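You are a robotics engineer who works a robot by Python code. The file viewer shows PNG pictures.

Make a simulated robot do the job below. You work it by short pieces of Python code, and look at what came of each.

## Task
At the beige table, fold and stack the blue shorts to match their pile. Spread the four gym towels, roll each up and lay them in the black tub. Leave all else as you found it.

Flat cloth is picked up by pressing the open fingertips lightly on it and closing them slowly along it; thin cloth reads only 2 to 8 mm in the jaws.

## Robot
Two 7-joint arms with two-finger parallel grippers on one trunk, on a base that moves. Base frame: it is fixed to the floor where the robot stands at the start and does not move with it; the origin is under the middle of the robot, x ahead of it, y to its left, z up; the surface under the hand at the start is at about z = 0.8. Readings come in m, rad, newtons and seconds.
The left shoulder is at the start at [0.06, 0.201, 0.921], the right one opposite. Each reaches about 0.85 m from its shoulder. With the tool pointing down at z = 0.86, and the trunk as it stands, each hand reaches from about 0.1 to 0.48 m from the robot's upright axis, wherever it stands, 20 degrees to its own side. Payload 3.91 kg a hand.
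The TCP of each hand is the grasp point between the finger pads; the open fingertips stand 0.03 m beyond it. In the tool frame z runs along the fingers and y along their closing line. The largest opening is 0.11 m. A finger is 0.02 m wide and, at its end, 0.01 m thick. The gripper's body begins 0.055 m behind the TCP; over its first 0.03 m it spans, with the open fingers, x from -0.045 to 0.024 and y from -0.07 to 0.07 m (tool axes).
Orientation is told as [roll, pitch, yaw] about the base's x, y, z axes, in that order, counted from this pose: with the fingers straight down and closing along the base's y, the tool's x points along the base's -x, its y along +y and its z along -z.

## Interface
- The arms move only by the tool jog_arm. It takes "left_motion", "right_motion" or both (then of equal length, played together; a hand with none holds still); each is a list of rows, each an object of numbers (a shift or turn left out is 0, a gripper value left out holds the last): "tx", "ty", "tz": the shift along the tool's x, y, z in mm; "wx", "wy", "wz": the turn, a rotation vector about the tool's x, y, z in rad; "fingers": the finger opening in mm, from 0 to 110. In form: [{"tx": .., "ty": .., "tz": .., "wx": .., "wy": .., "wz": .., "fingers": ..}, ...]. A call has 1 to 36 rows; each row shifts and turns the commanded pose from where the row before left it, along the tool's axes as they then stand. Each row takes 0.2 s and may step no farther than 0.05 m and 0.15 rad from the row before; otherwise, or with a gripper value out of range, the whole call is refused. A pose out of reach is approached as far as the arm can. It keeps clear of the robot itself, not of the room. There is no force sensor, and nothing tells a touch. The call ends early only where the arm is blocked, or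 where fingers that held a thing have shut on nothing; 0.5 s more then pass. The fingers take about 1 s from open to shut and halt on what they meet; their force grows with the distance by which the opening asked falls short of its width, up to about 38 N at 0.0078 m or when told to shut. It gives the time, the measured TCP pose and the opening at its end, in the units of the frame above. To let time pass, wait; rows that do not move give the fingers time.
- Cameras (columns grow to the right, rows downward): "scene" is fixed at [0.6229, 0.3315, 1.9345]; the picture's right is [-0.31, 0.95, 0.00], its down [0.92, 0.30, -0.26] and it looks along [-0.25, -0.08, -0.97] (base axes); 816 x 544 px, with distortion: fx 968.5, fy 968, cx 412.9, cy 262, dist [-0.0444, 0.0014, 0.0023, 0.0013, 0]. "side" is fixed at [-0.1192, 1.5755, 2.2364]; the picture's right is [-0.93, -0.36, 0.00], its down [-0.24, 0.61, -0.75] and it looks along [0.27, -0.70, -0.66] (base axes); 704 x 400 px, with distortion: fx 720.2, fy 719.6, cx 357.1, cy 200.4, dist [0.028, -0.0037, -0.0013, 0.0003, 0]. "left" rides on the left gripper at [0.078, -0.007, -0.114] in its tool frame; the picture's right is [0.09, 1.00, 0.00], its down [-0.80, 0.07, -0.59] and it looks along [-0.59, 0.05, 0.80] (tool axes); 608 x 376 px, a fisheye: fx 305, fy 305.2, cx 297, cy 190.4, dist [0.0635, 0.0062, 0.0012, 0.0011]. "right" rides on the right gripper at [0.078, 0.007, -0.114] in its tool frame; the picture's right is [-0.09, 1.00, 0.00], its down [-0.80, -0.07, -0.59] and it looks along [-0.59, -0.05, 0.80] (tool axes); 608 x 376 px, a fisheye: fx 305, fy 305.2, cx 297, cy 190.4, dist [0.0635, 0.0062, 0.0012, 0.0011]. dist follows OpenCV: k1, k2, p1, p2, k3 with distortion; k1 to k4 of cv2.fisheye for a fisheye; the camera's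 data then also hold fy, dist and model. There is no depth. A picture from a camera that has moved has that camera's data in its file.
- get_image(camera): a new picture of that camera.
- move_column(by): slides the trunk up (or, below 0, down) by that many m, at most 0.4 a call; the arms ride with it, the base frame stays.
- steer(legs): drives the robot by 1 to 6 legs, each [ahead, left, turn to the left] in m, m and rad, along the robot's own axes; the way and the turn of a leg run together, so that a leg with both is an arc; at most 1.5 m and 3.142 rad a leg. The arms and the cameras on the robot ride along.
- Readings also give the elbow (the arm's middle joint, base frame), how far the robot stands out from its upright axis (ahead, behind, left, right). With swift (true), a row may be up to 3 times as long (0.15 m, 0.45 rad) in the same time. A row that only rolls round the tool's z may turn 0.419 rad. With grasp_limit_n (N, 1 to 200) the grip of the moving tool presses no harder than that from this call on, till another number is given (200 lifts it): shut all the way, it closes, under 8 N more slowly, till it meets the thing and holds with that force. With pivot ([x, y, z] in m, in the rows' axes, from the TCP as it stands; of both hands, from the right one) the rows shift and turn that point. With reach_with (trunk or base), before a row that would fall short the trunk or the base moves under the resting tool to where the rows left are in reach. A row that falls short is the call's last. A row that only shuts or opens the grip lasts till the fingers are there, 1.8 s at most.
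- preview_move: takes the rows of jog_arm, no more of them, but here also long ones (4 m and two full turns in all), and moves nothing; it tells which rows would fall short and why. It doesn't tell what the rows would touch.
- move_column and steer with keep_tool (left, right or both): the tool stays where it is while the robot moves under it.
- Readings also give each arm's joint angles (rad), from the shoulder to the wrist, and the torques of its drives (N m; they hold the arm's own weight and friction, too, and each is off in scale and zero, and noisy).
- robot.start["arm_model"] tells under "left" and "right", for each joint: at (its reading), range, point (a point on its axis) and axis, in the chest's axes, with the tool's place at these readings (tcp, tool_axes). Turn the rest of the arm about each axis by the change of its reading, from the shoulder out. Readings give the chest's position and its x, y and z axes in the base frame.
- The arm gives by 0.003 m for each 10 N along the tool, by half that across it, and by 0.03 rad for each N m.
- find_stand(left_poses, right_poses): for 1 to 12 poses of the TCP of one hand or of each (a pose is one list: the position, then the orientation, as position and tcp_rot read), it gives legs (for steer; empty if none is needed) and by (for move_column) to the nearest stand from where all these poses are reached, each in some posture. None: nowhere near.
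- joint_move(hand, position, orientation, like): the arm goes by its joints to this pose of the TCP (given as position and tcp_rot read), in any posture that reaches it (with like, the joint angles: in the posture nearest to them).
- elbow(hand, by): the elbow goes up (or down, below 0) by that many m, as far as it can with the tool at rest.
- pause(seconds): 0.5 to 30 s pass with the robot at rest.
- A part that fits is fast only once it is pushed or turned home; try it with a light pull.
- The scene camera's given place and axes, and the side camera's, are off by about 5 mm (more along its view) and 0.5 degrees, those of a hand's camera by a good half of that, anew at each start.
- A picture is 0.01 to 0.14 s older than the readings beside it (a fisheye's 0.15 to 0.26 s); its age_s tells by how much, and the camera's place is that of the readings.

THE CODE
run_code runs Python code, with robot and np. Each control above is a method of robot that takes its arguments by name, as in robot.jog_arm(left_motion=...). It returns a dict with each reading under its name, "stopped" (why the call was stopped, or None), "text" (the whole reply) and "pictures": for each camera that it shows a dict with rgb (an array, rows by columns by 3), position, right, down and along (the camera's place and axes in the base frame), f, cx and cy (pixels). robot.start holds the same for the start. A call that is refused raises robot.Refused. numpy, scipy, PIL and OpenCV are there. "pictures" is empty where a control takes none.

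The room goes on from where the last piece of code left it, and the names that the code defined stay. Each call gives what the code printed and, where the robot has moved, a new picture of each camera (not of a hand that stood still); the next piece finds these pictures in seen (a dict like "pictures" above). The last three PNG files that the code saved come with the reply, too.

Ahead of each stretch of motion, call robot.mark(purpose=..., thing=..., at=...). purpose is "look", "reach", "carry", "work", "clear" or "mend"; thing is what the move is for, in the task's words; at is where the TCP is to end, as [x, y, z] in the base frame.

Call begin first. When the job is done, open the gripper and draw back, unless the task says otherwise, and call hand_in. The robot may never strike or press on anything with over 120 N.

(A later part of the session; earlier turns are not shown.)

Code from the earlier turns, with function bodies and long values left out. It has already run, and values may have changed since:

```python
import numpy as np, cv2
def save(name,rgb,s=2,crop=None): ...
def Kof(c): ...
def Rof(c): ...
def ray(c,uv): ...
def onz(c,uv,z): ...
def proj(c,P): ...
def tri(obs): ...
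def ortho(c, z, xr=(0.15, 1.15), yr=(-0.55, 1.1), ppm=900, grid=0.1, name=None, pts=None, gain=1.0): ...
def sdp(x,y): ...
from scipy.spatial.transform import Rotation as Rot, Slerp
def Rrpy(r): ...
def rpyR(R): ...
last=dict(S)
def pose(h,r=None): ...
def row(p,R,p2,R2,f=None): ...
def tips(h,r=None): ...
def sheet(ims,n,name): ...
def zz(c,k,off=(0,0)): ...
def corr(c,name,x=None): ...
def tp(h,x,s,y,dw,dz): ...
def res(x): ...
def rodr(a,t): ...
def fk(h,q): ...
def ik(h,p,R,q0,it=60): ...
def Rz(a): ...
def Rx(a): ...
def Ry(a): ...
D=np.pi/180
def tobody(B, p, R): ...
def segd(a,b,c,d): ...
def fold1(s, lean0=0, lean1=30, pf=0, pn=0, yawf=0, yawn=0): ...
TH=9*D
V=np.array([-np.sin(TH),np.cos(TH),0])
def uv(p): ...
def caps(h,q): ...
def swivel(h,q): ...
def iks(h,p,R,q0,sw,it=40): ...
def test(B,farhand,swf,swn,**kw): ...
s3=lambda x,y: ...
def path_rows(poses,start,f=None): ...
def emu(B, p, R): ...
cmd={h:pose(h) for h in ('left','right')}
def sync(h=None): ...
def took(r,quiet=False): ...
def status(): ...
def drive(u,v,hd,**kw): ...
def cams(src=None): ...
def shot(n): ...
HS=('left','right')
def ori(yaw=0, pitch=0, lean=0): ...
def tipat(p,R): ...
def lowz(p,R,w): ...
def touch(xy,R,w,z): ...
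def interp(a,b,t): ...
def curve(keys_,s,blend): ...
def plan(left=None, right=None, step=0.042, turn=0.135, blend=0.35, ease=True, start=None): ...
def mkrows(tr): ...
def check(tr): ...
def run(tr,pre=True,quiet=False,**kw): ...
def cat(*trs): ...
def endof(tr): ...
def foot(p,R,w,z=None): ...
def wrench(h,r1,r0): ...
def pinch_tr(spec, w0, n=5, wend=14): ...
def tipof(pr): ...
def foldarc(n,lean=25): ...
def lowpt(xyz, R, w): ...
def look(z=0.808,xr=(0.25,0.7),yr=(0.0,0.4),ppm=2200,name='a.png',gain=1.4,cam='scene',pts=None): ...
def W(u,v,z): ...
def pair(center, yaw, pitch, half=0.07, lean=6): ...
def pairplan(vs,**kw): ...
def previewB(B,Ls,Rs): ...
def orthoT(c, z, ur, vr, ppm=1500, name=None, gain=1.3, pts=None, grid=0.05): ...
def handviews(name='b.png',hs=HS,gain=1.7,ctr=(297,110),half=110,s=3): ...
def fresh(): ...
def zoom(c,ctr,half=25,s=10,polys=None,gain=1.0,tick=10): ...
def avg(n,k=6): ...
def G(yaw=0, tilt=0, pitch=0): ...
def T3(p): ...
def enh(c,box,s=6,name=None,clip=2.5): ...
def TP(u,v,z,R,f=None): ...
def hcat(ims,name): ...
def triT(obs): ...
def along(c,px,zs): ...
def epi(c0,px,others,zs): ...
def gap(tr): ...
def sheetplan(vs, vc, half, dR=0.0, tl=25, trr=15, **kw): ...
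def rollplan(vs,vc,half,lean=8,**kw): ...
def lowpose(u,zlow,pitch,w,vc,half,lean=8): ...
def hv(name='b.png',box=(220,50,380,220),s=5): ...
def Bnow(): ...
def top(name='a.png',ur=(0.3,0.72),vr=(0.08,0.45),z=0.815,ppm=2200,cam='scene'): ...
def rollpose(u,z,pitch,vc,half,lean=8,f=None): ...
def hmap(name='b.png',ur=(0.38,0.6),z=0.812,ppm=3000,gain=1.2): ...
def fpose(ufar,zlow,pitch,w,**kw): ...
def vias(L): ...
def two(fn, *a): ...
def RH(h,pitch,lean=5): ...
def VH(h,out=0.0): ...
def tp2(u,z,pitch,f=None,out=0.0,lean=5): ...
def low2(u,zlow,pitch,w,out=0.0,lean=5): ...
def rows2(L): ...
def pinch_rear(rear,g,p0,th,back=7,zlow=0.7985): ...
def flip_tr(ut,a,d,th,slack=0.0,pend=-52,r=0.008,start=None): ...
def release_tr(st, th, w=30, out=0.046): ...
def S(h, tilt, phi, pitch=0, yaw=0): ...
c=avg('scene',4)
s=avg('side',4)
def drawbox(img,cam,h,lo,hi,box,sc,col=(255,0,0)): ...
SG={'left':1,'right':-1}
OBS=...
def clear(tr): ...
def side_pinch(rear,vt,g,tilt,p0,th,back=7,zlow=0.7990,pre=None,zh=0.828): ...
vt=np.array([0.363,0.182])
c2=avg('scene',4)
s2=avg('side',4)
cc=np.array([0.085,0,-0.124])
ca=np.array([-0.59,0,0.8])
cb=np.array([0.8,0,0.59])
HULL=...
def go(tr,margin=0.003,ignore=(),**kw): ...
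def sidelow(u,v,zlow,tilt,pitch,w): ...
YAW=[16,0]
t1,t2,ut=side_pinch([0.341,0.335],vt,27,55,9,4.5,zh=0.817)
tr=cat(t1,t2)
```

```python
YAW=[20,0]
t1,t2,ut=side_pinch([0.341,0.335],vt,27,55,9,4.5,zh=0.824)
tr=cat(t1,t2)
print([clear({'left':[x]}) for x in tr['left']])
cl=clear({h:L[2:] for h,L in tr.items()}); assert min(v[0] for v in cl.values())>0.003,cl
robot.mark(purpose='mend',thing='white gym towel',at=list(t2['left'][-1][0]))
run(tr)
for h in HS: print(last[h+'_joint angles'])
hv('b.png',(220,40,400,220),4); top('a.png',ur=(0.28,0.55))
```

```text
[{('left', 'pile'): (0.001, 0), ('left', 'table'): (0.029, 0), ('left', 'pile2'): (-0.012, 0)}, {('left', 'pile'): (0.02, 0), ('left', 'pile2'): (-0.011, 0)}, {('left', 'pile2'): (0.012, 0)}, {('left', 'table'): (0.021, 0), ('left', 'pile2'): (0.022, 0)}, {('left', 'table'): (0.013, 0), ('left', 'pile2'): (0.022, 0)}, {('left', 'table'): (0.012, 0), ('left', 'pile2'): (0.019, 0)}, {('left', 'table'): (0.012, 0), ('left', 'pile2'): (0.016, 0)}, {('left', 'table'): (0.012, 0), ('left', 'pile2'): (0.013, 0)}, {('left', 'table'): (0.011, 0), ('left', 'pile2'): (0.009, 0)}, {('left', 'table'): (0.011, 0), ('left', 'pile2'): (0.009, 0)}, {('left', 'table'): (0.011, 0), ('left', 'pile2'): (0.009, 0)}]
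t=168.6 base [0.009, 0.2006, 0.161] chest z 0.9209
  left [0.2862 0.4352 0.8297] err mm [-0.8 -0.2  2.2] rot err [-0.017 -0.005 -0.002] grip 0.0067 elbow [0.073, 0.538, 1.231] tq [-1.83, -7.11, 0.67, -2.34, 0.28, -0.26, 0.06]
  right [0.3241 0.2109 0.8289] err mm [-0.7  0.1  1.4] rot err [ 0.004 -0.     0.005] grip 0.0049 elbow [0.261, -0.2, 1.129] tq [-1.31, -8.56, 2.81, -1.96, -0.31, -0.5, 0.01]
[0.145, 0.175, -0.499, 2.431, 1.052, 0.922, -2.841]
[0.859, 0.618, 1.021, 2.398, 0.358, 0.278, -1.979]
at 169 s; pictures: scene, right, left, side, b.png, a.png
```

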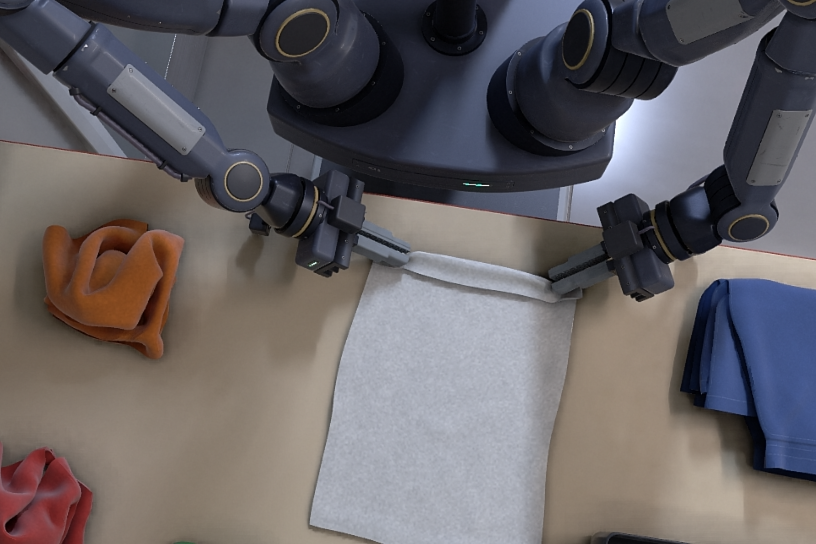

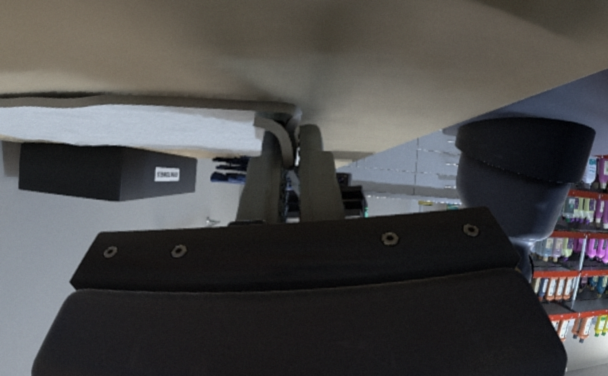

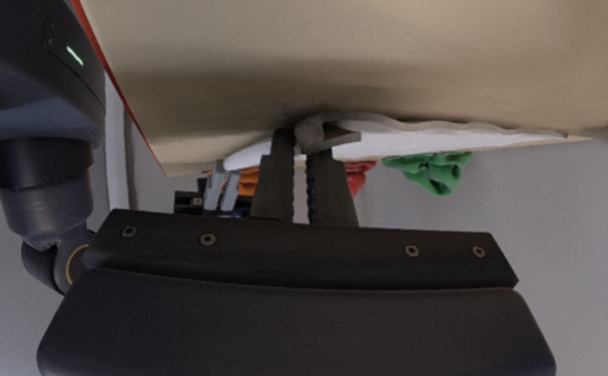

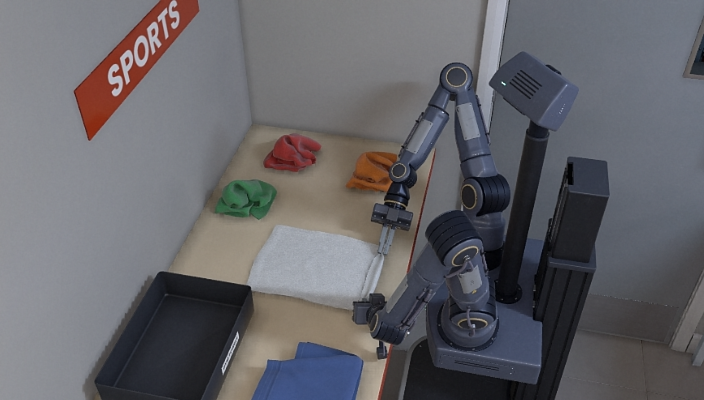

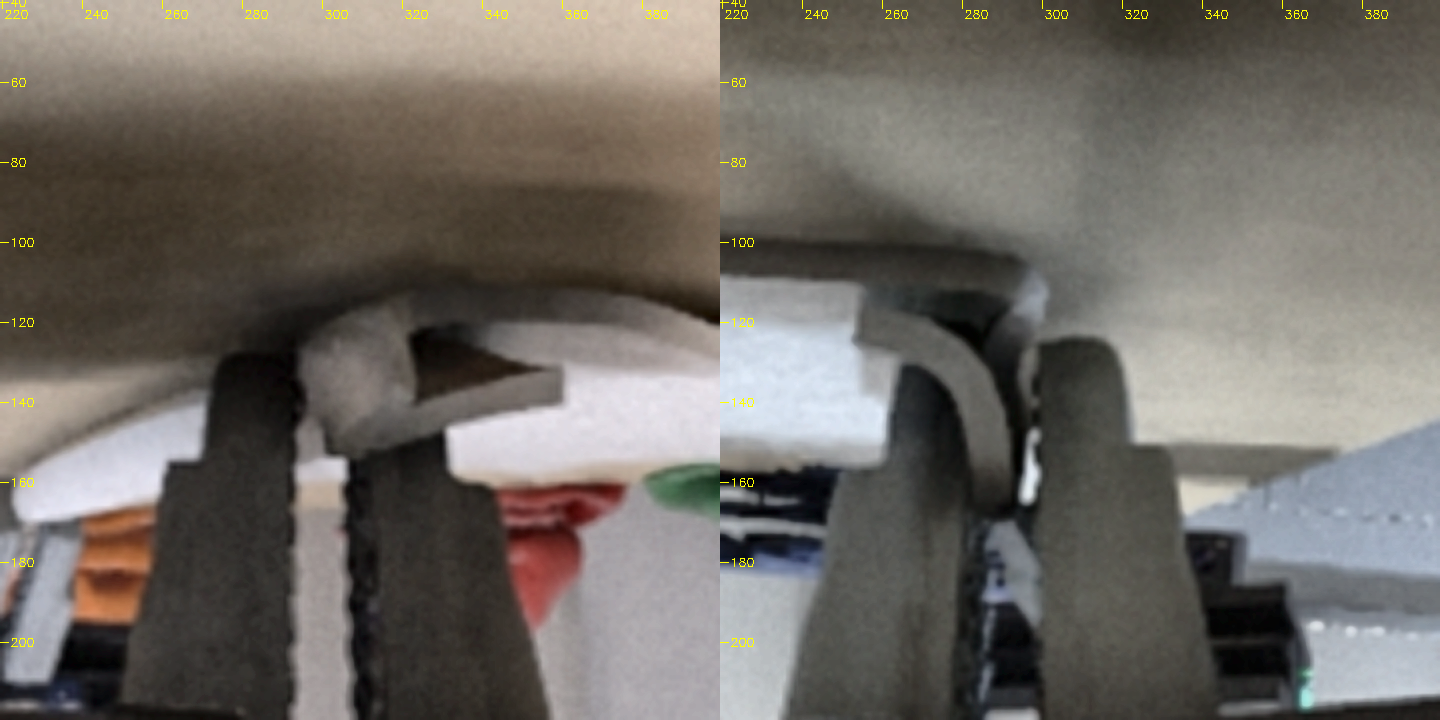

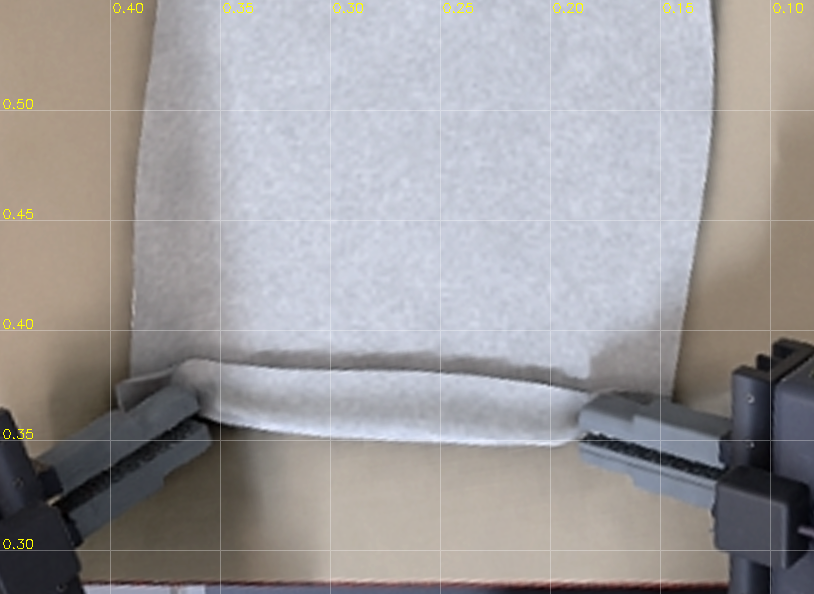

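```python
from scipy.interpolate import PchipInterpolator as PC
def spin_tr(K,s0,s1,turn=0.14,step=0.04,ease=(True,True)):
    # K: hand -> rows (s,phi,tilt,pitch,yaw,u,v,z) of the fingertip centre
    F={h:PC(np.array(K[h])[:,0],np.array(K[h])[:,1:]) for h in K}
    def P(h,s):
        ph,tl,pt,yw,u,v,z=F[h](s); R=S(h,tl,ph,pt,yw); return tipat(W(u,v,z),R),R
    ss=np.linspace(s0,s1,301); c=np.zeros(300)
    for h in K:
        Q=[P(h,s) for s in ss]
        c=np.maximum(c,[max(np.linalg.norm(b[0]-a[0])/step,Rot.from_matrix(a[1].T@b[1]).magnitude()/turn) for a,b in zip(Q[:-1],Q[1:])])
    cum=np.r_[0,np.cumsum(c+1e-9)]; m=int(np.ceil(cum[-1]+0.5*sum(ease))); w=np.ones(m)
    if ease[0]: w[0]=0.5
    if ease[1]: w[-1]=0.5
    sv=np.interp(np.cumsum(w)/w.sum()*cum[-1],cum,ss)
    return {h:[(*P(h,s),None) for s in sv] for h in K}
K={}
for i,h in enumerate(HS):
    u0,v0,z0=T3(tipof(cmd[h])); sg=SG[h]; y0=YAW[i]
    K[h]=[(0,0,55,9,y0,u0,v0,z0),
          (1,20,59,4,y0*0.8,u0+0.012,v0+sg*0.002-0.003,0.85),
          (2,90,77,0,0,u0+0.07,v0+sg*0.002-0.012,0.897),
          (3,180,84,0,0,u0+0.11,v0+sg*0.002-0.018,0.91),
          (4,245,72,0,3,u0+0.09,v0+sg*0.002-0.02,0.875),
          (5,300,55,0,6,u0+0.03,v0+sg*0.002-0.02,0.823)]
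full=spin_tr(K,0,5); print(len(full['left']),clear(full),check(full)[:400])
tr=spin_tr(K,0,3)
robot.mark(purpose='work',thing='white gym towel',at=list(tr['left'][-1][0]))
go(tr)
for h in HS: print(last[h+'_joint angles'])
hv('b.png',(220,40,400,220),4); top('a.png',ur=(0.36,0.7),z=0.9)
```

```text
41 {('left', 'table'): (0.017, 40), ('left', 'pile2'): (0.01, 0), ('left', 'pile'): (0.006, 40), ('right', 'table'): (0.017, 40), ('right', 'orange'): (0.009, 24)} every row is in reach
clearance {('left', 'table'): (0.022, 0), ('left', 'pile2'): (0.01, 0), ('left', 'pile'): (0.025, 7), ('right', 'table'): (0.022, 0), ('right', 'orange'): (0.008, 24)}
t=174.0 base [0.0091, 0.2006, 0.161] chest z 0.9216
  left [0.4075 0.4473 0.9132] err mm [-0.2  1.2  0.1] rot err [-0.012  0.005  0.005] grip 0.0021 elbow [0.218, 0.532, 1.178] tq [-6.43, -16.56, 0.85, -3.79, 0.6, 0.86, 0.1]
  right [0.4398 0.2041 0.9135] err mm [-0.3  0.6  0.4] rot err [-0.005 -0.001 -0.   ] grip 0.0045 elbow [0.295, -0.144, 1.149] tq [-4.08, -11.74, 6.34, -2.45, 1.09, 0.91, 0.12]
[-0.002, 0.634, -0.585, 1.761, 1.159, 1.785, 0.604]
[0.51, 0.613, 0.454, 1.925, 0.991, 1.107, 0.778]
at 174 s; pictures: scene, right, left, side, b.png, a.png
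```

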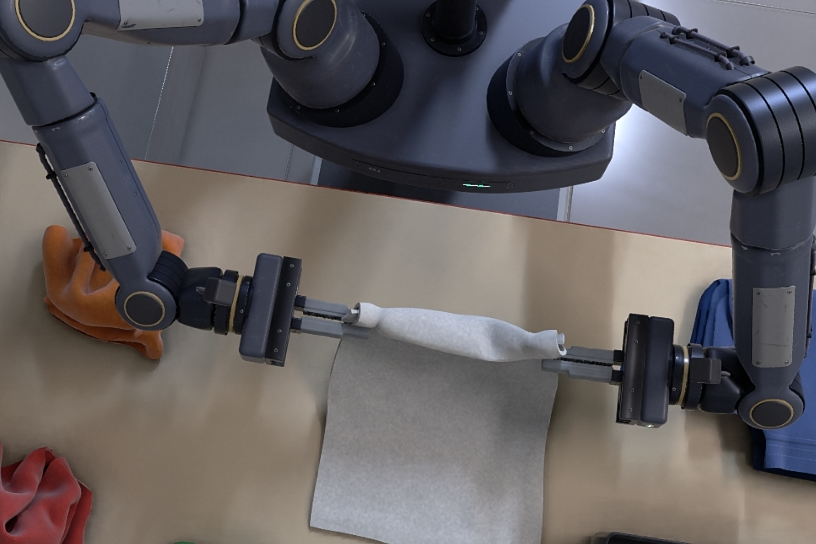

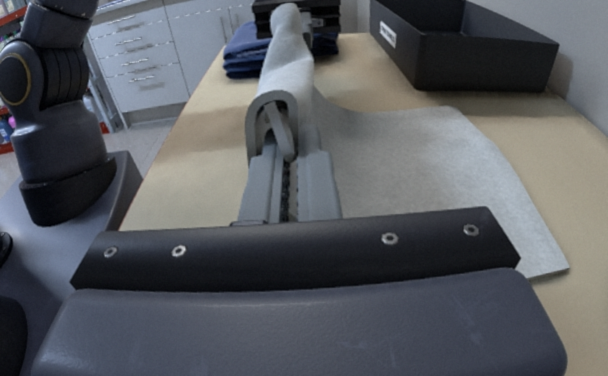

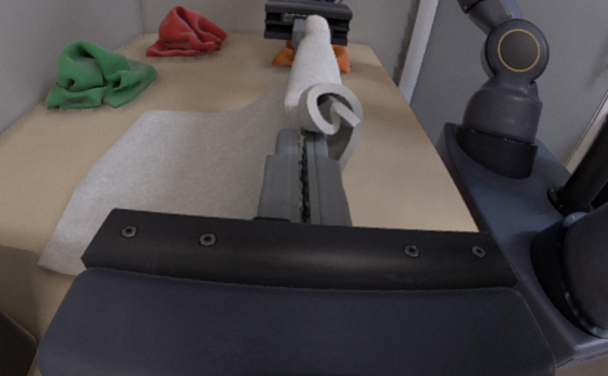

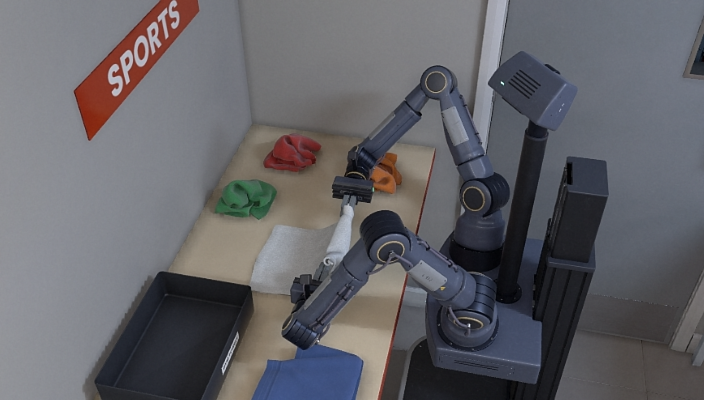

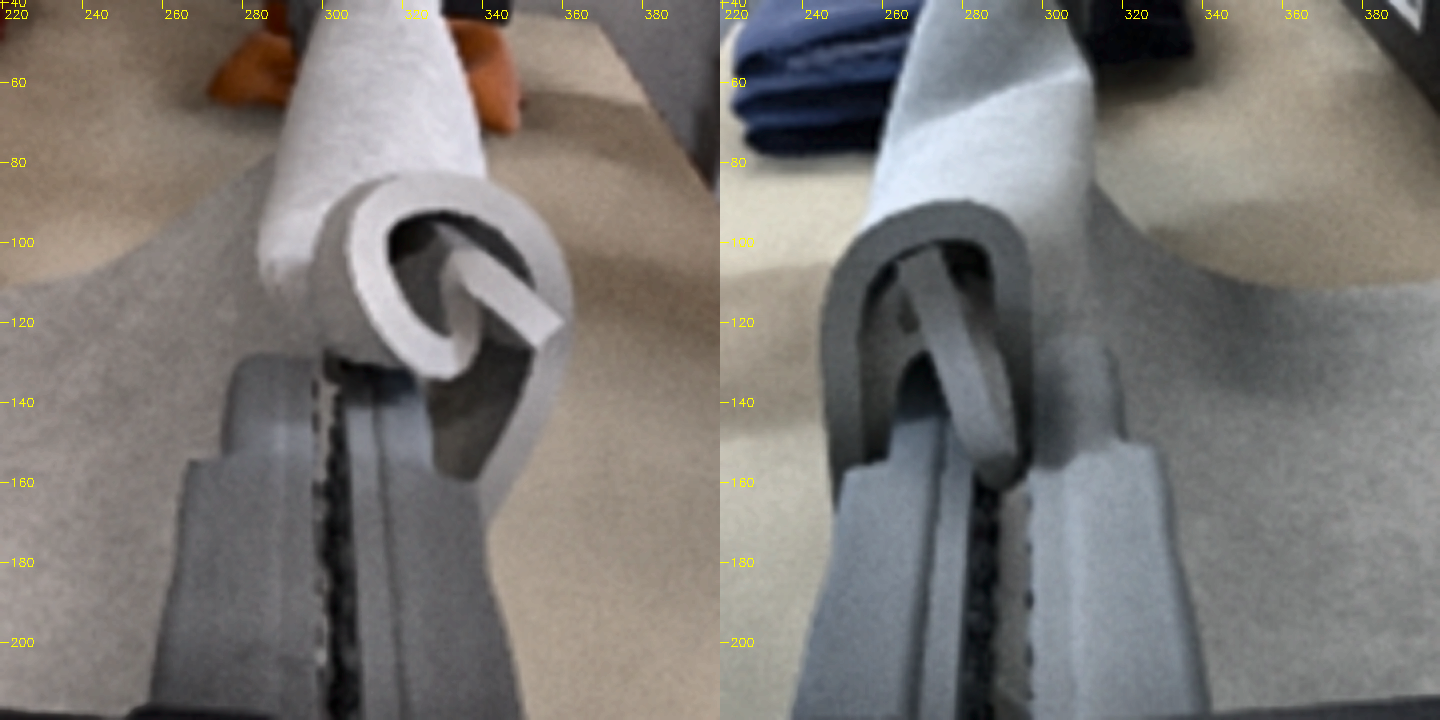

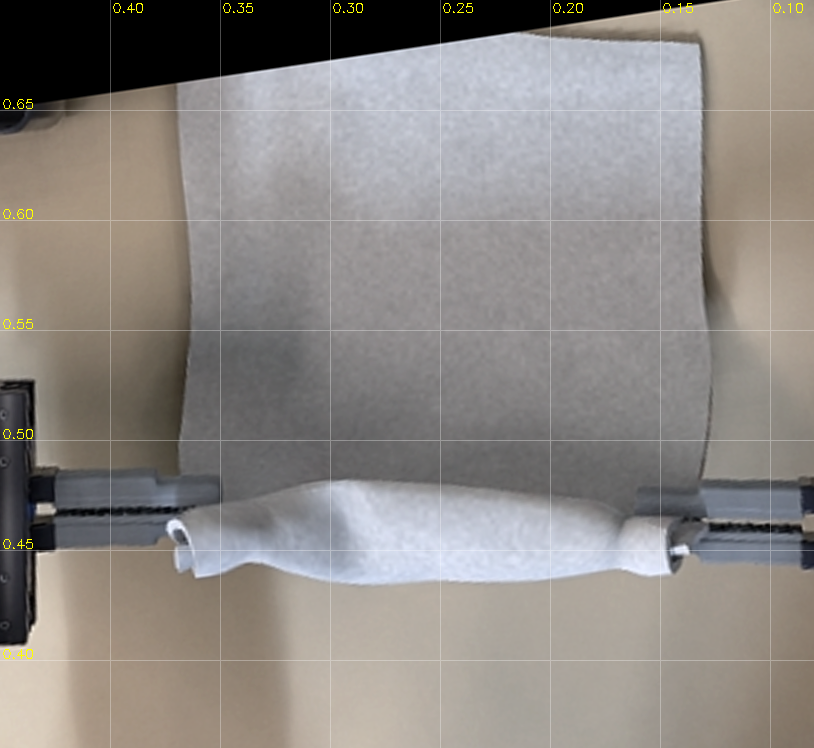

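```python
K0=K
for phe in (330,320,310,300):
    K={}
    for i,h in enumerate(HS):
        sg=SG[h]; k3=K0[h][3]; u3,v3=k3[5],k3[6]
        K[h]=[k3,(4,245,73,0,0,u3-0.015,v3-sg*0.002-0.003,0.88),(5,phe,54,0,0,u3-0.075,v3-sg*0.002-0.004,0.823)]
    tr=spin_tr(K,3,5); t=check(tr); print(phe,len(tr['left']),clear(tr),t[:300])
    if 'every row is in reach' in t: break
```

```text
330 21 {('left', 'pile'): (-0.006, 20), ('left', 'table'): (0.026, 16), ('right', 'orange'): (0.009, 0), ('right', 'table'): (0.026, 16)} every row is in reach
at 174 s; pictures: scene, side
```

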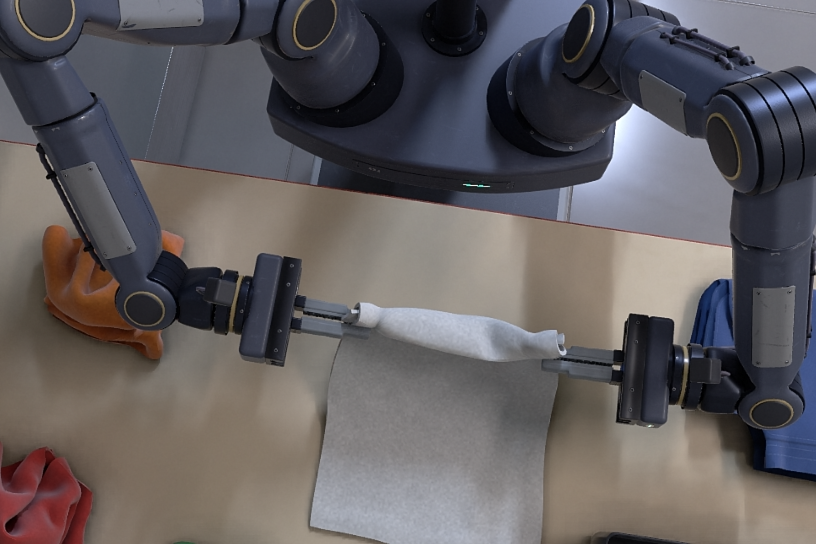

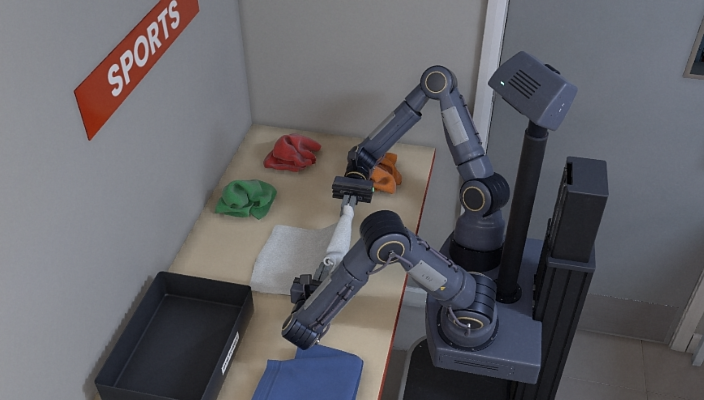

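```python
K={}
for i,h in enumerate(HS):
    sg=SG[h]; k3=K0[h][3]; u3,v3=k3[5],k3[6]
    K[h]=[k3,(4,245,73,0,0,u3-0.015,v3-sg*0.002-0.005,0.88),(5,320,52,0,0,u3-0.07,v3-sg*0.002-0.010,0.823)]
tr=spin_tr(K,3,5)
robot.mark(purpose='work',thing='white gym towel',at=list(tr['left'][-1][0]))
go(tr)
for h in HS: print(last[h+'_joint angles'])
hv('b.png',(220,40,400,220),4); top('a.png',ur=(0.32,0.7),z=0.82)
```

```text
clearance {('left', 'pile'): (0.005, 18), ('left', 'table'): (0.027, 16), ('right', 'orange'): (0.009, 0), ('right', 'table'): (0.027, 16)}
t=178.6 base [0.0091, 0.2006, 0.161] chest z 0.9208
  left [0.3416 0.4179 0.8419] err mm [0.2 0.7 0.4] rot err [-0.01  -0.001  0.006] grip 0.0021 elbow [0.197, 0.432, 1.217] tq [-4.44, -9.96, -0.34, -3.42, 0.28, 0.6, 0.08]
  right [0.3711 0.1911 0.8418] err mm [-0.1  0.3  0.3] rot err [-0.     0.     0.007] grip 0.0043 elbow [0.226, 0.079, 1.226] tq [-3.22, -6.82, -0.27, -2.96, 0.65, 0.83, 0.12]
[-0.565, 0.611, -1.133, 2.08, 1.031, 1.403, 2.911]
[-0.827, 0.644, -1.068, 2.178, 1.225, 1.246, 3.011]
at 179 s; pictures: scene, right, left, side, b.png, a.png
```

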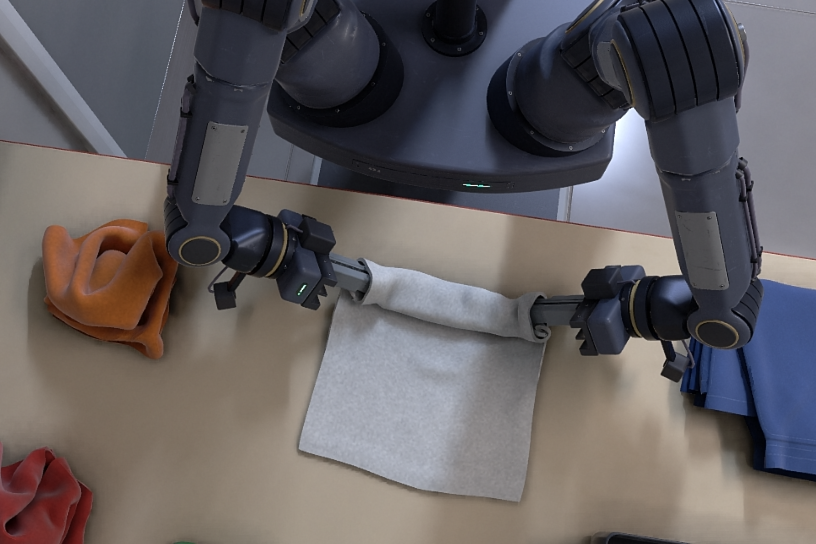

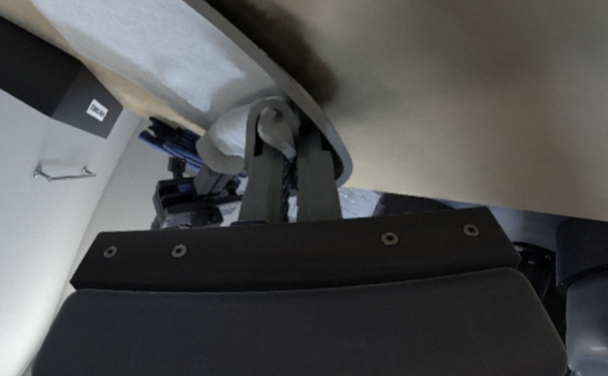

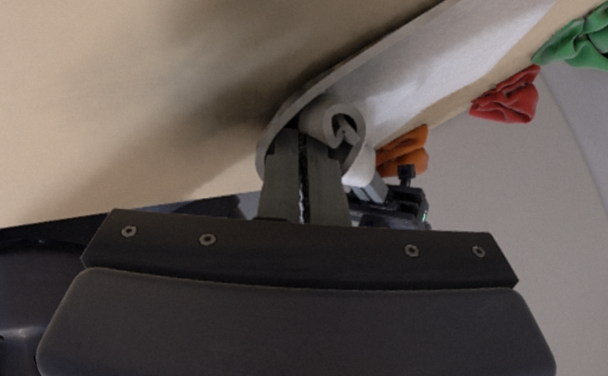

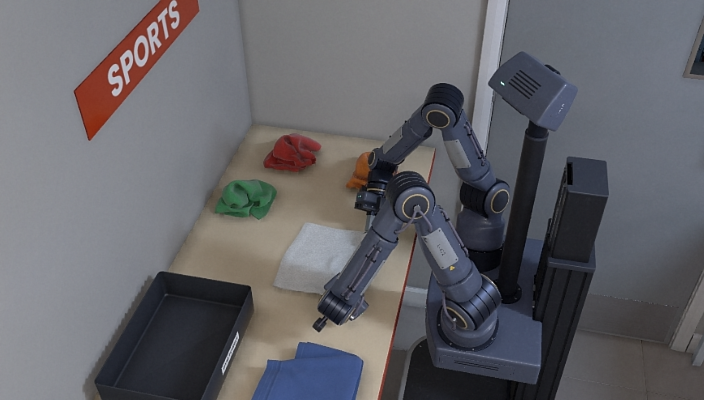

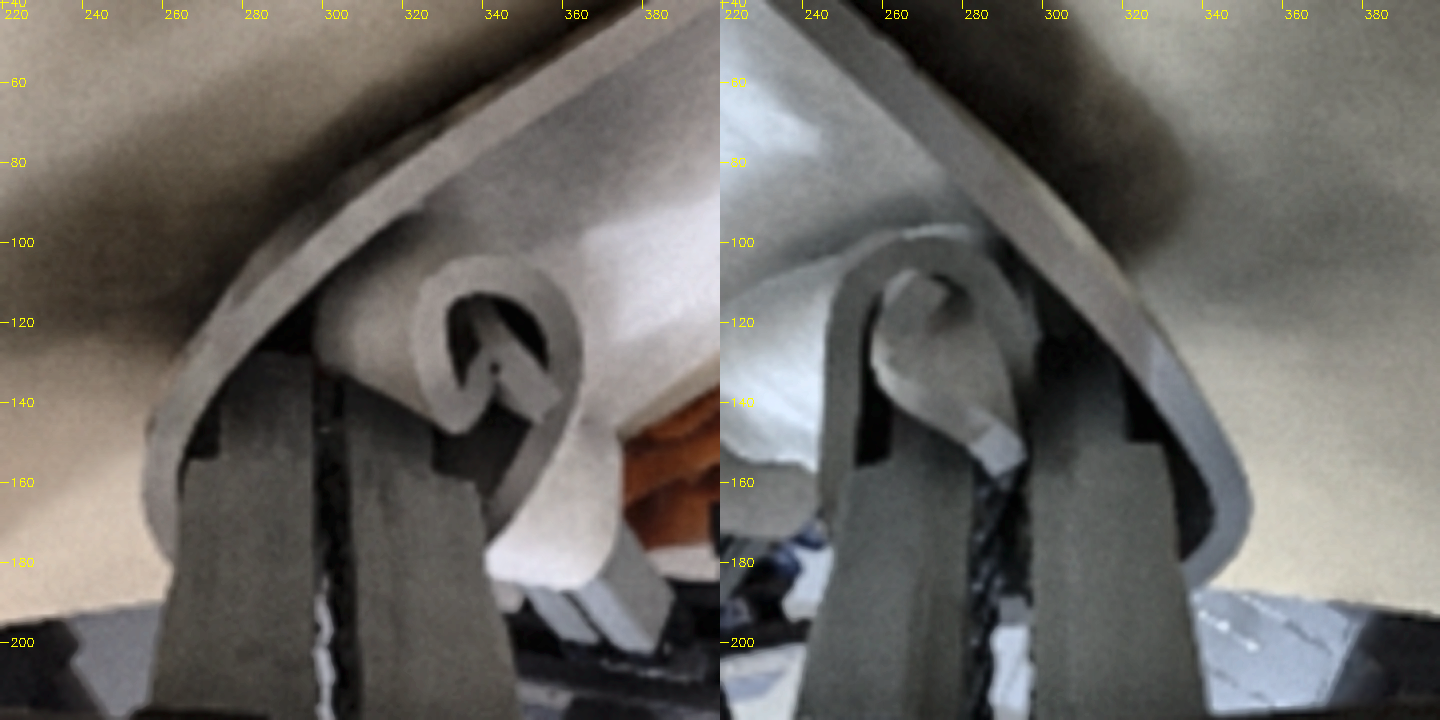

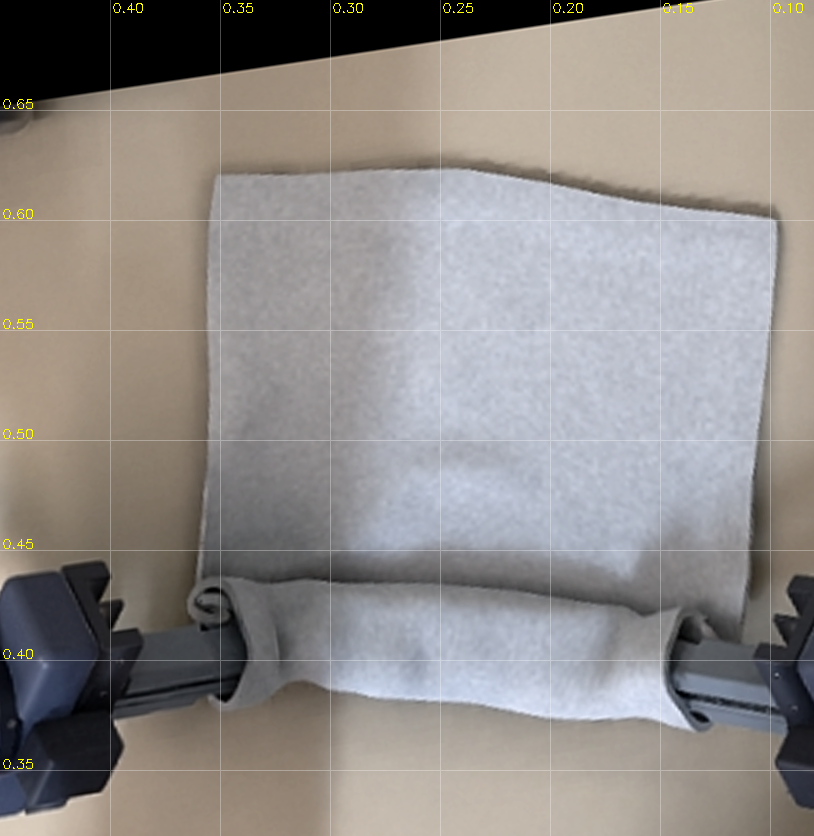

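```python
def slideout(st,w=12,ds=(0,0,0.008,0.02,0.034,0.048,0.056),drop=0.0):
    tr={}
    for h in HS:
        p,R=st[h]; tr[h]=[(p-R[:,2]*d-np.array([0,0,drop*min(1,d/0.02)]),R,float(w)) for d in ds]
    return tr
tr=slideout(cmd,drop=0.003)
robot.mark(purpose='clear',thing='white gym towel',at=list(tr['left'][-1][0]))
go(tr,margin=0.002)
hv('b.png',(200,20,420,240),3); top('a.png',ur=(0.32,0.7),z=0.82)
```

```text
clearance {('left', 'pile'): (0.0, 2), ('left', 'table'): (0.028, 1), ('right', 'table'): (0.028, 1), ('right', 'orange'): (0.006, 5)}
NOT RUN
Traceback (most recent call last):
  File "code87", line 9, in <module>
    go(tr,margin=0.002)
    ~~^^^^^^^^^^^^^^^^^
  File "code82", line 10, in go
    if bad: print('NOT RUN'); raise RuntimeError('clearance')
                              ^^^^^^^^^^^^^^^^^^^^^^^^^^^^^^^
RuntimeError: clearance
at 179 s; pictures: none, as the robot has not moved
```

```python
tr=slideout(cmd,drop=-0.001)
robot.mark(purpose='clear',thing='white gym towel',at=list(tr['left'][-1][0]))
go(tr,margin=0.002)
hv('b.png',(200,20,420,240),3); top('a.png',ur=(0.32,0.7),z=0.82)
```

```text
clearance {('left', 'pile'): (0.002, 2), ('left', 'table'): (0.028, 1), ('right', 'table'): (0.028, 1), ('right', 'orange'): (0.008, 5)}
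t=185.9 base [0.0091, 0.2006, 0.161] chest z 0.9209
  left [0.3344 0.4609 0.8767] err mm [-0.1  0.1 -0.2] rot err [-0.01  -0.001  0.004] grip 0.012 elbow [0.175, 0.449, 1.226] tq [-5.03, -9.91, -0.68, -3.79, 0.55, 0.57, 0.05]
  right [0.3775 0.1475 0.8774] err mm [-0.6  0.3  0.5] rot err [-0.001 -0.001 -0.003] grip 0.0125 elbow [0.213, 0.103, 1.225] tq [-3.6, -5.97, -1.62, -3.16, 0.73, 0.95, 0.05]
at 186 s; pictures: scene, right, left, side, b.png, a.png
```

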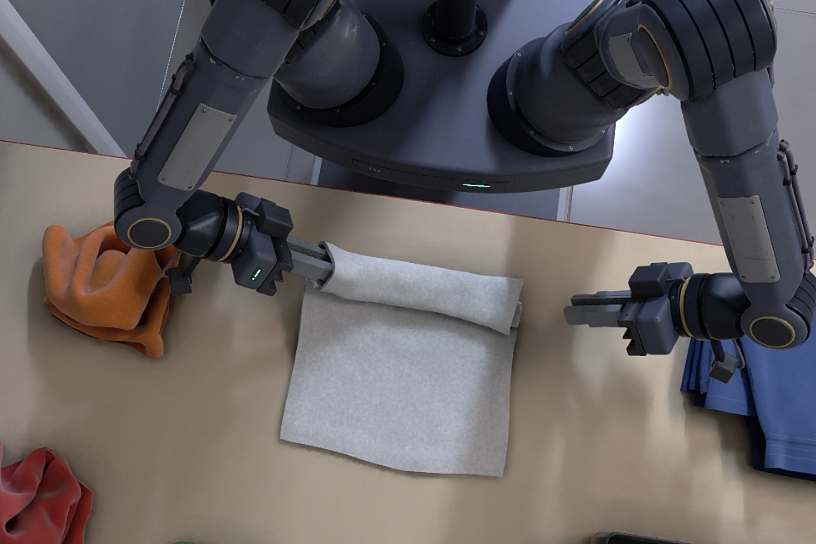

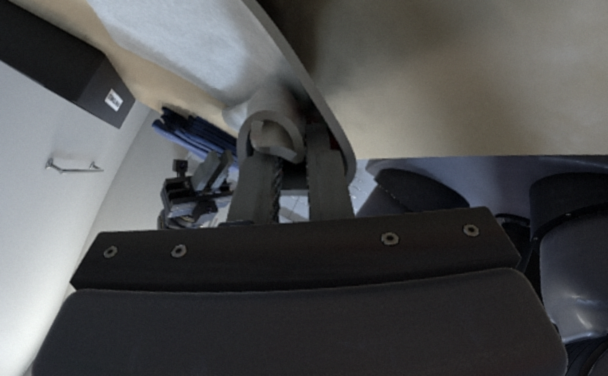

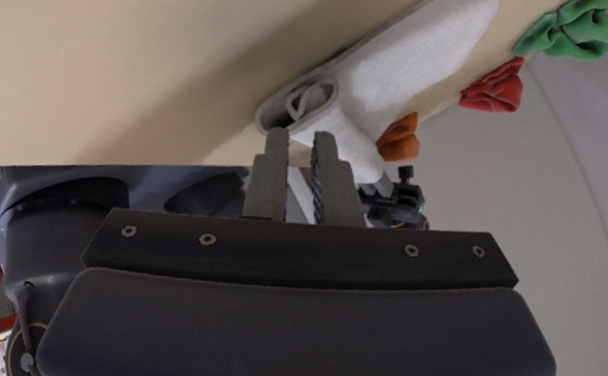

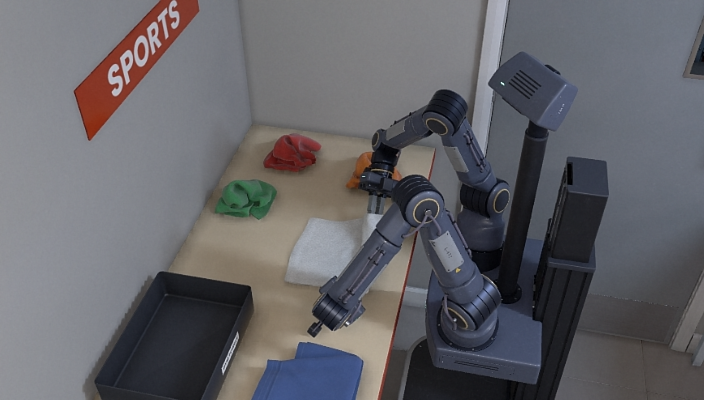

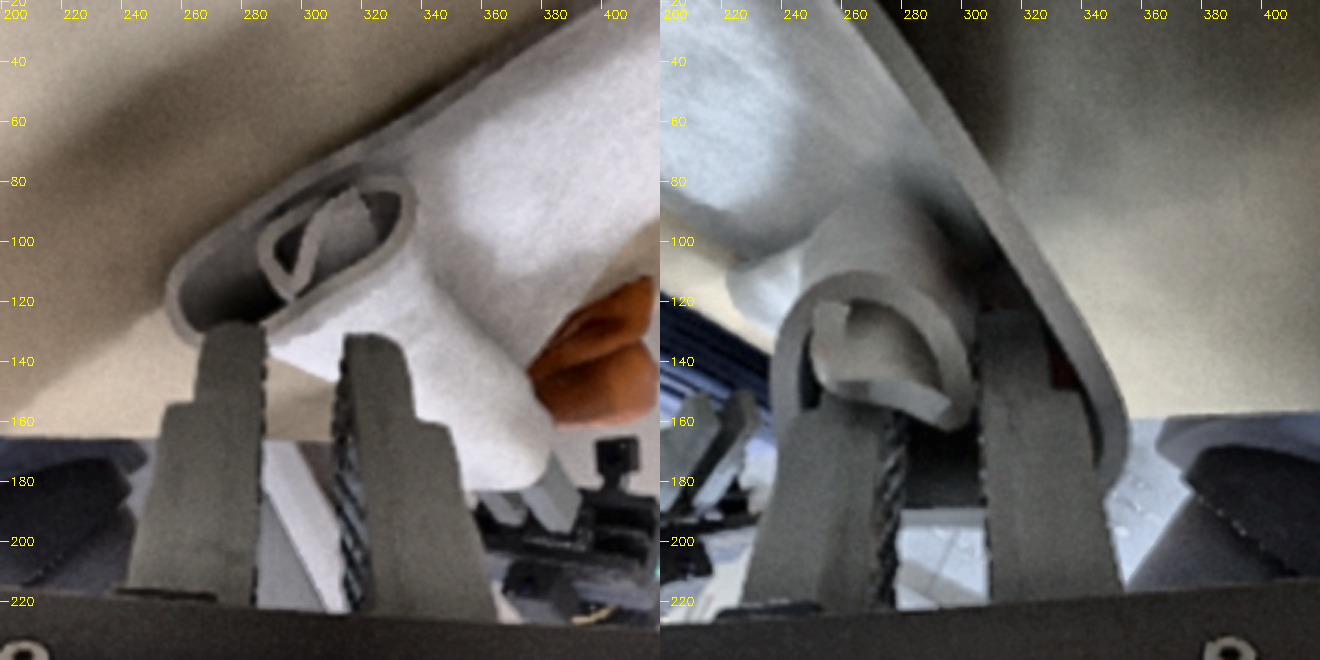

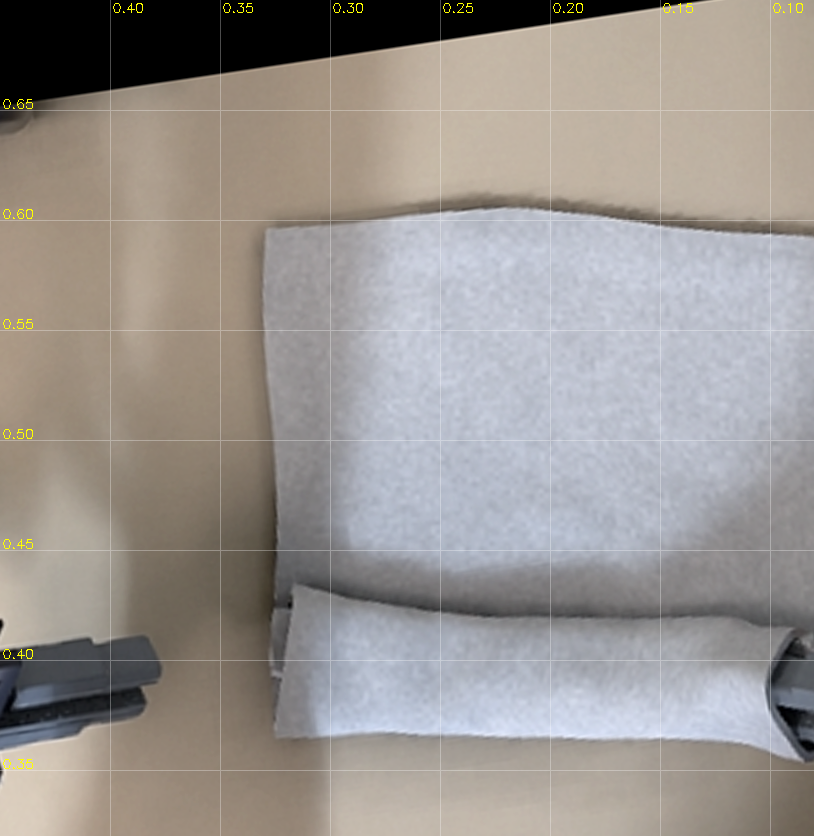

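```python
def one(tr,h): return {h:tr[h]}
YAW=[0,0]
vt=np.array([0.296,0.13]); rear=np.array([0.366,0.366])
g=29; back=8; p0=11; tilt=53
w0=(g+back)/np.cos(p0*D); uc=rear+(g-back)/2000-0.008*np.tan(p0*D)
hov=sidelow(uc,vt,0.836,tilt,p0,w0)
u0,v0,z0=T3(tipof(cmd['left'])); u1,v1,z1=T3(tipof(hov[0][:2]))
K={'left':[(0,320,52,0,0,u0,v0,z0),(1,160,52,4,0,(u0+u1)/2,(v0+v1)/2+0.005,0.866),(2,0,tilt,p0,0,u1,v1,z1)]}
tu=spin_tr(K,0,2,turn=0.40); tu={'left':[(p,R,float(w0) if i>3 else None) for i,(p,R,_) in enumerate(tu['left'])]}
print(len(tu['left']),clear(tu))
robot.mark(purpose='reach',thing='white gym towel',at=list(hov[0][0]))
go(tu,swift=True)
print(last['left_joint angles'])
enh(shot('left'),(180,20,460,240),4,'b.png',clip=1.5); top('a.png',ur=(0.32,0.7),vr=(0.03,0.42),z=0.815)
```

```text
16 {}
clearance {}
t=189.7 base [0.0091, 0.2006, 0.161] chest z 0.9213
  left [0.3171 0.3738 0.8668] err mm [ 0.2 -0.3  0.3] rot err [-0.007 -0.     0.001] grip 0.0381 elbow [0.079, 0.524, 1.236] tq [-2.62, -8.78, 1.56, -3.29, 0.69, 0.6, -0.04]
  right [0.3774 0.1476 0.8775] err mm [-0.7  0.4  0.6] rot err [-0.001 -0.001 -0.003] grip 0.0125 elbow [0.214, 0.103, 1.225] tq [-3.48, -5.93, -1.95, -3.25, 0.73, 0.94, 0.04]
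[-0.126, 0.183, -0.384, 2.286, 0.876, 0.937, -2.571]
at 190 s; pictures: scene, left, side, b.png, a.png
```

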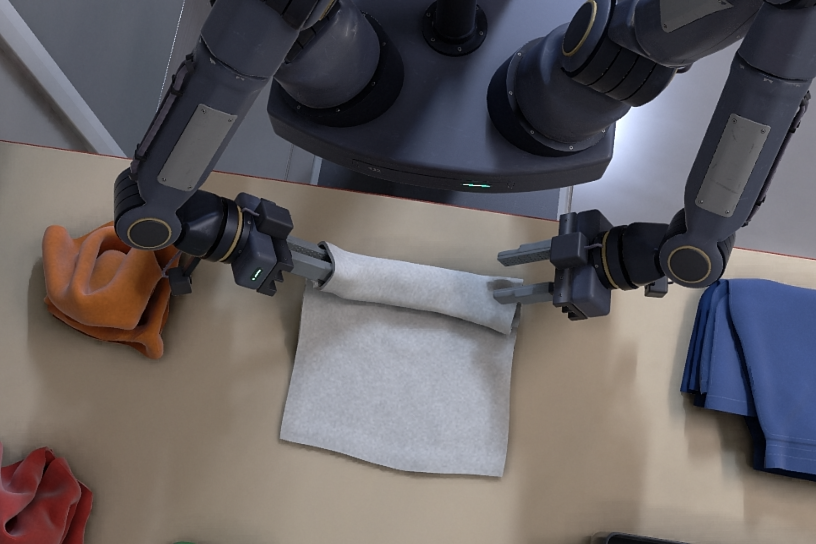

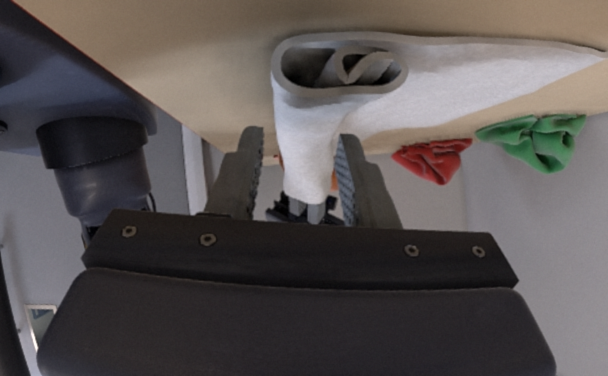

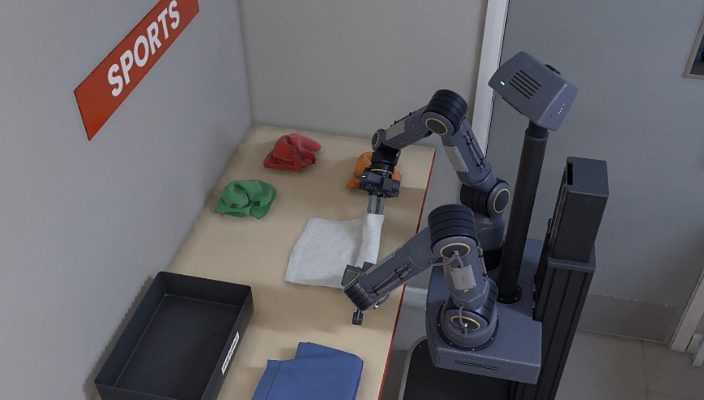

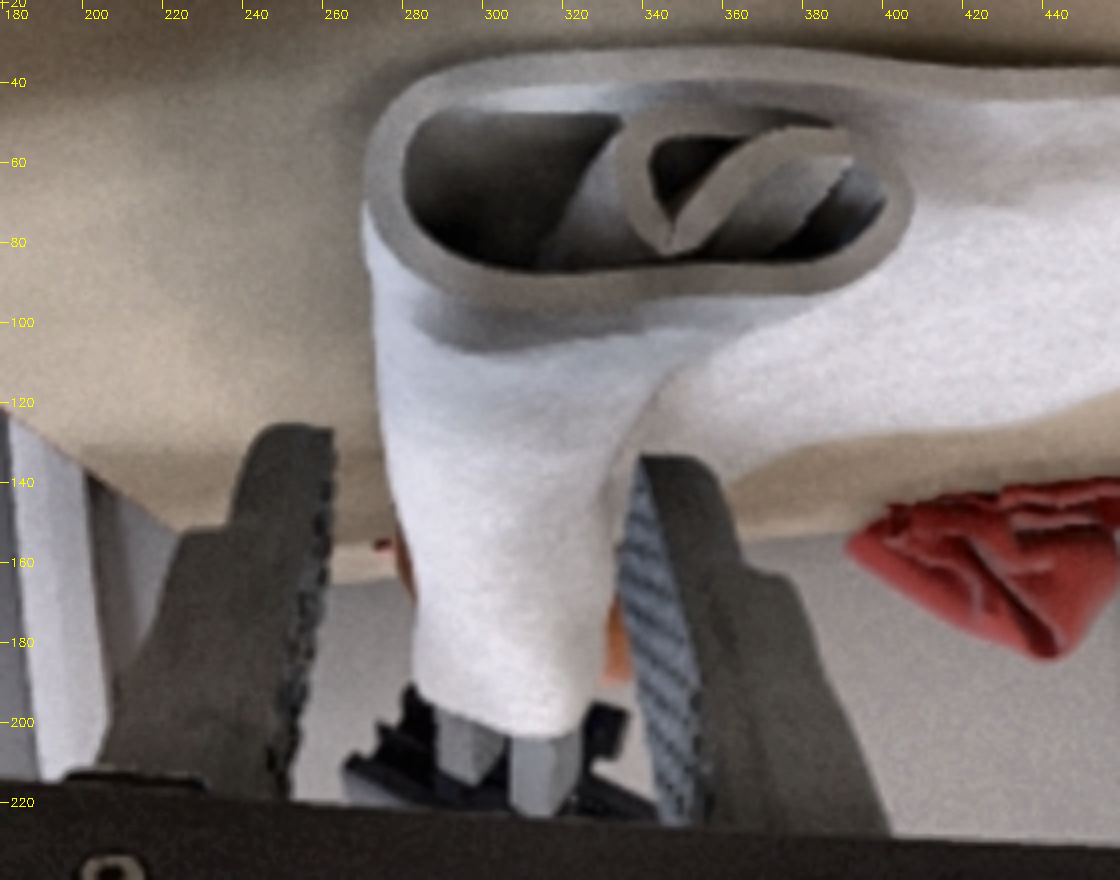

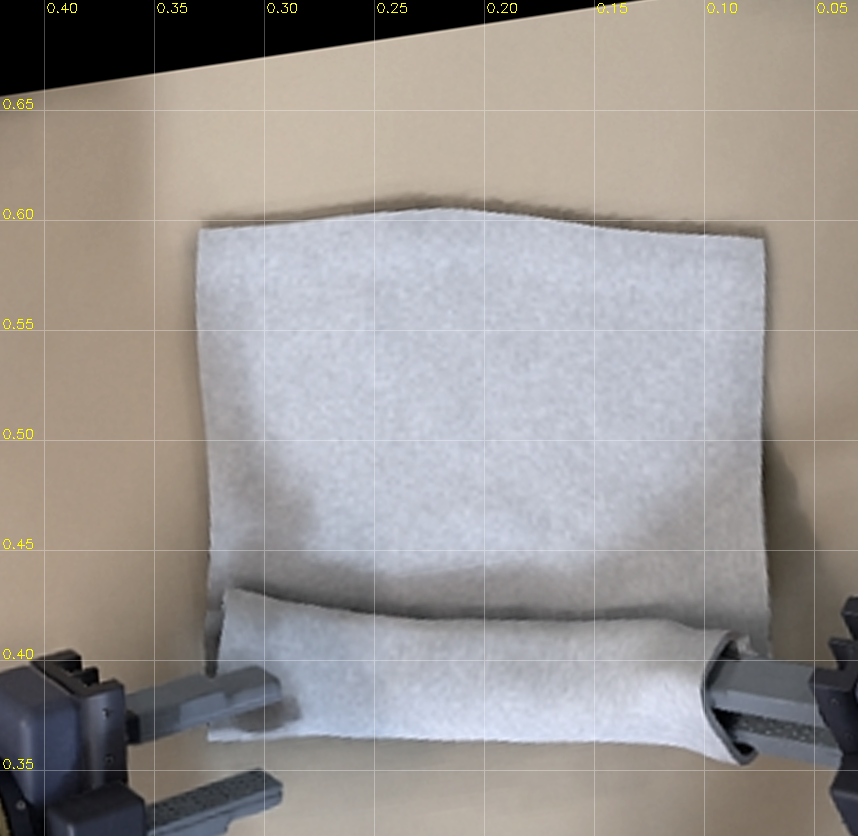

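```python
wv=96; ucw=0.442-wv/2000
a=sidelow(ucw,[0.297,0.13],0.832,53,0,wv)[0]; b=sidelow(ucw,[0.297,0.13],0.8012,53,0,wv)[0]; c_=sidelow(ucw,[0.322,0.13],0.8012,53,0,wv)[0]
hold=(cmd['left'][0]+[0,0,0.002],cmd['left'][1],float(wv))
t1=cat({'left':[hold,hold]},plan(left=[a,b],step=[0.03,0.02]))
p,R=cmd['right']
t2=plan(left=[c_],right=[(p-R[:,2]*0.022-V*0.004,R,12.0)],step=0.011,start=endof(t1))
robot.mark(purpose='work',thing='white gym towel',at=list(c_[0]))
print(clear(t2))
go(t1); go(t2)
hv('b.png',(200,20,420,240),3); top('a.png',ur=(0.32,0.7),vr=(0.03,0.42),z=0.815)
```

```text
{('left', 'table'): (0.019, 0), ('left', 'pile'): (0.01, 3), ('right', 'orange'): (0.013, 0)}
clearance {('left', 'table'): (0.019, 5)}
t=191.3 base [0.0091, 0.2006, 0.161] chest z 0.9212
  left [0.3391 0.3784 0.8284] err mm [ 0.2 -0.2  1.2] rot err [-0.011 -0.002  0.002] grip 0.0958 elbow [0.152, 0.519, 1.218] tq [-3.22, -9.49, 1.05, -2.27, 0.07, 0.16, 0.19]
  right [0.3773 0.1475 0.8775] err mm [-0.8  0.3  0.6] rot err [-0.001 -0.001 -0.002] grip 0.0125 elbow [0.213, 0.103, 1.225] tq [-2.84, -5.5, -1.48, -3.38, 0.77, 0.96, 0.06]
clearance {('left', 'table'): (0.019, 0), ('left', 'pile'): (0.01, 3), ('right', 'orange'): (0.013, 0)}
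t=192.5 base [0.0091, 0.2006, 0.161] chest z 0.921
  left [0.3354 0.4023 0.8286] err mm [ 0.4 -1.   1.4] rot err [-0.012 -0.003 -0.001] grip 0.0958 elbow [0.15, 0.526, 1.217] tq [-3.63, -10.62, 0.45, -3.22, 0.17, 0.19, 0.18]
  right [0.3811 0.1263 0.8909] err mm [-0.3  0.2  0.4] rot err [-0.001 -0.001 -0.003] grip 0.0125 elbow [0.214, 0.098, 1.227] tq [-2.95, -5.12, -1.65, -3.67, 0.86, 0.97, 0.04]
at 193 s; pictures: scene, right, left, side, b.png, a.png
```

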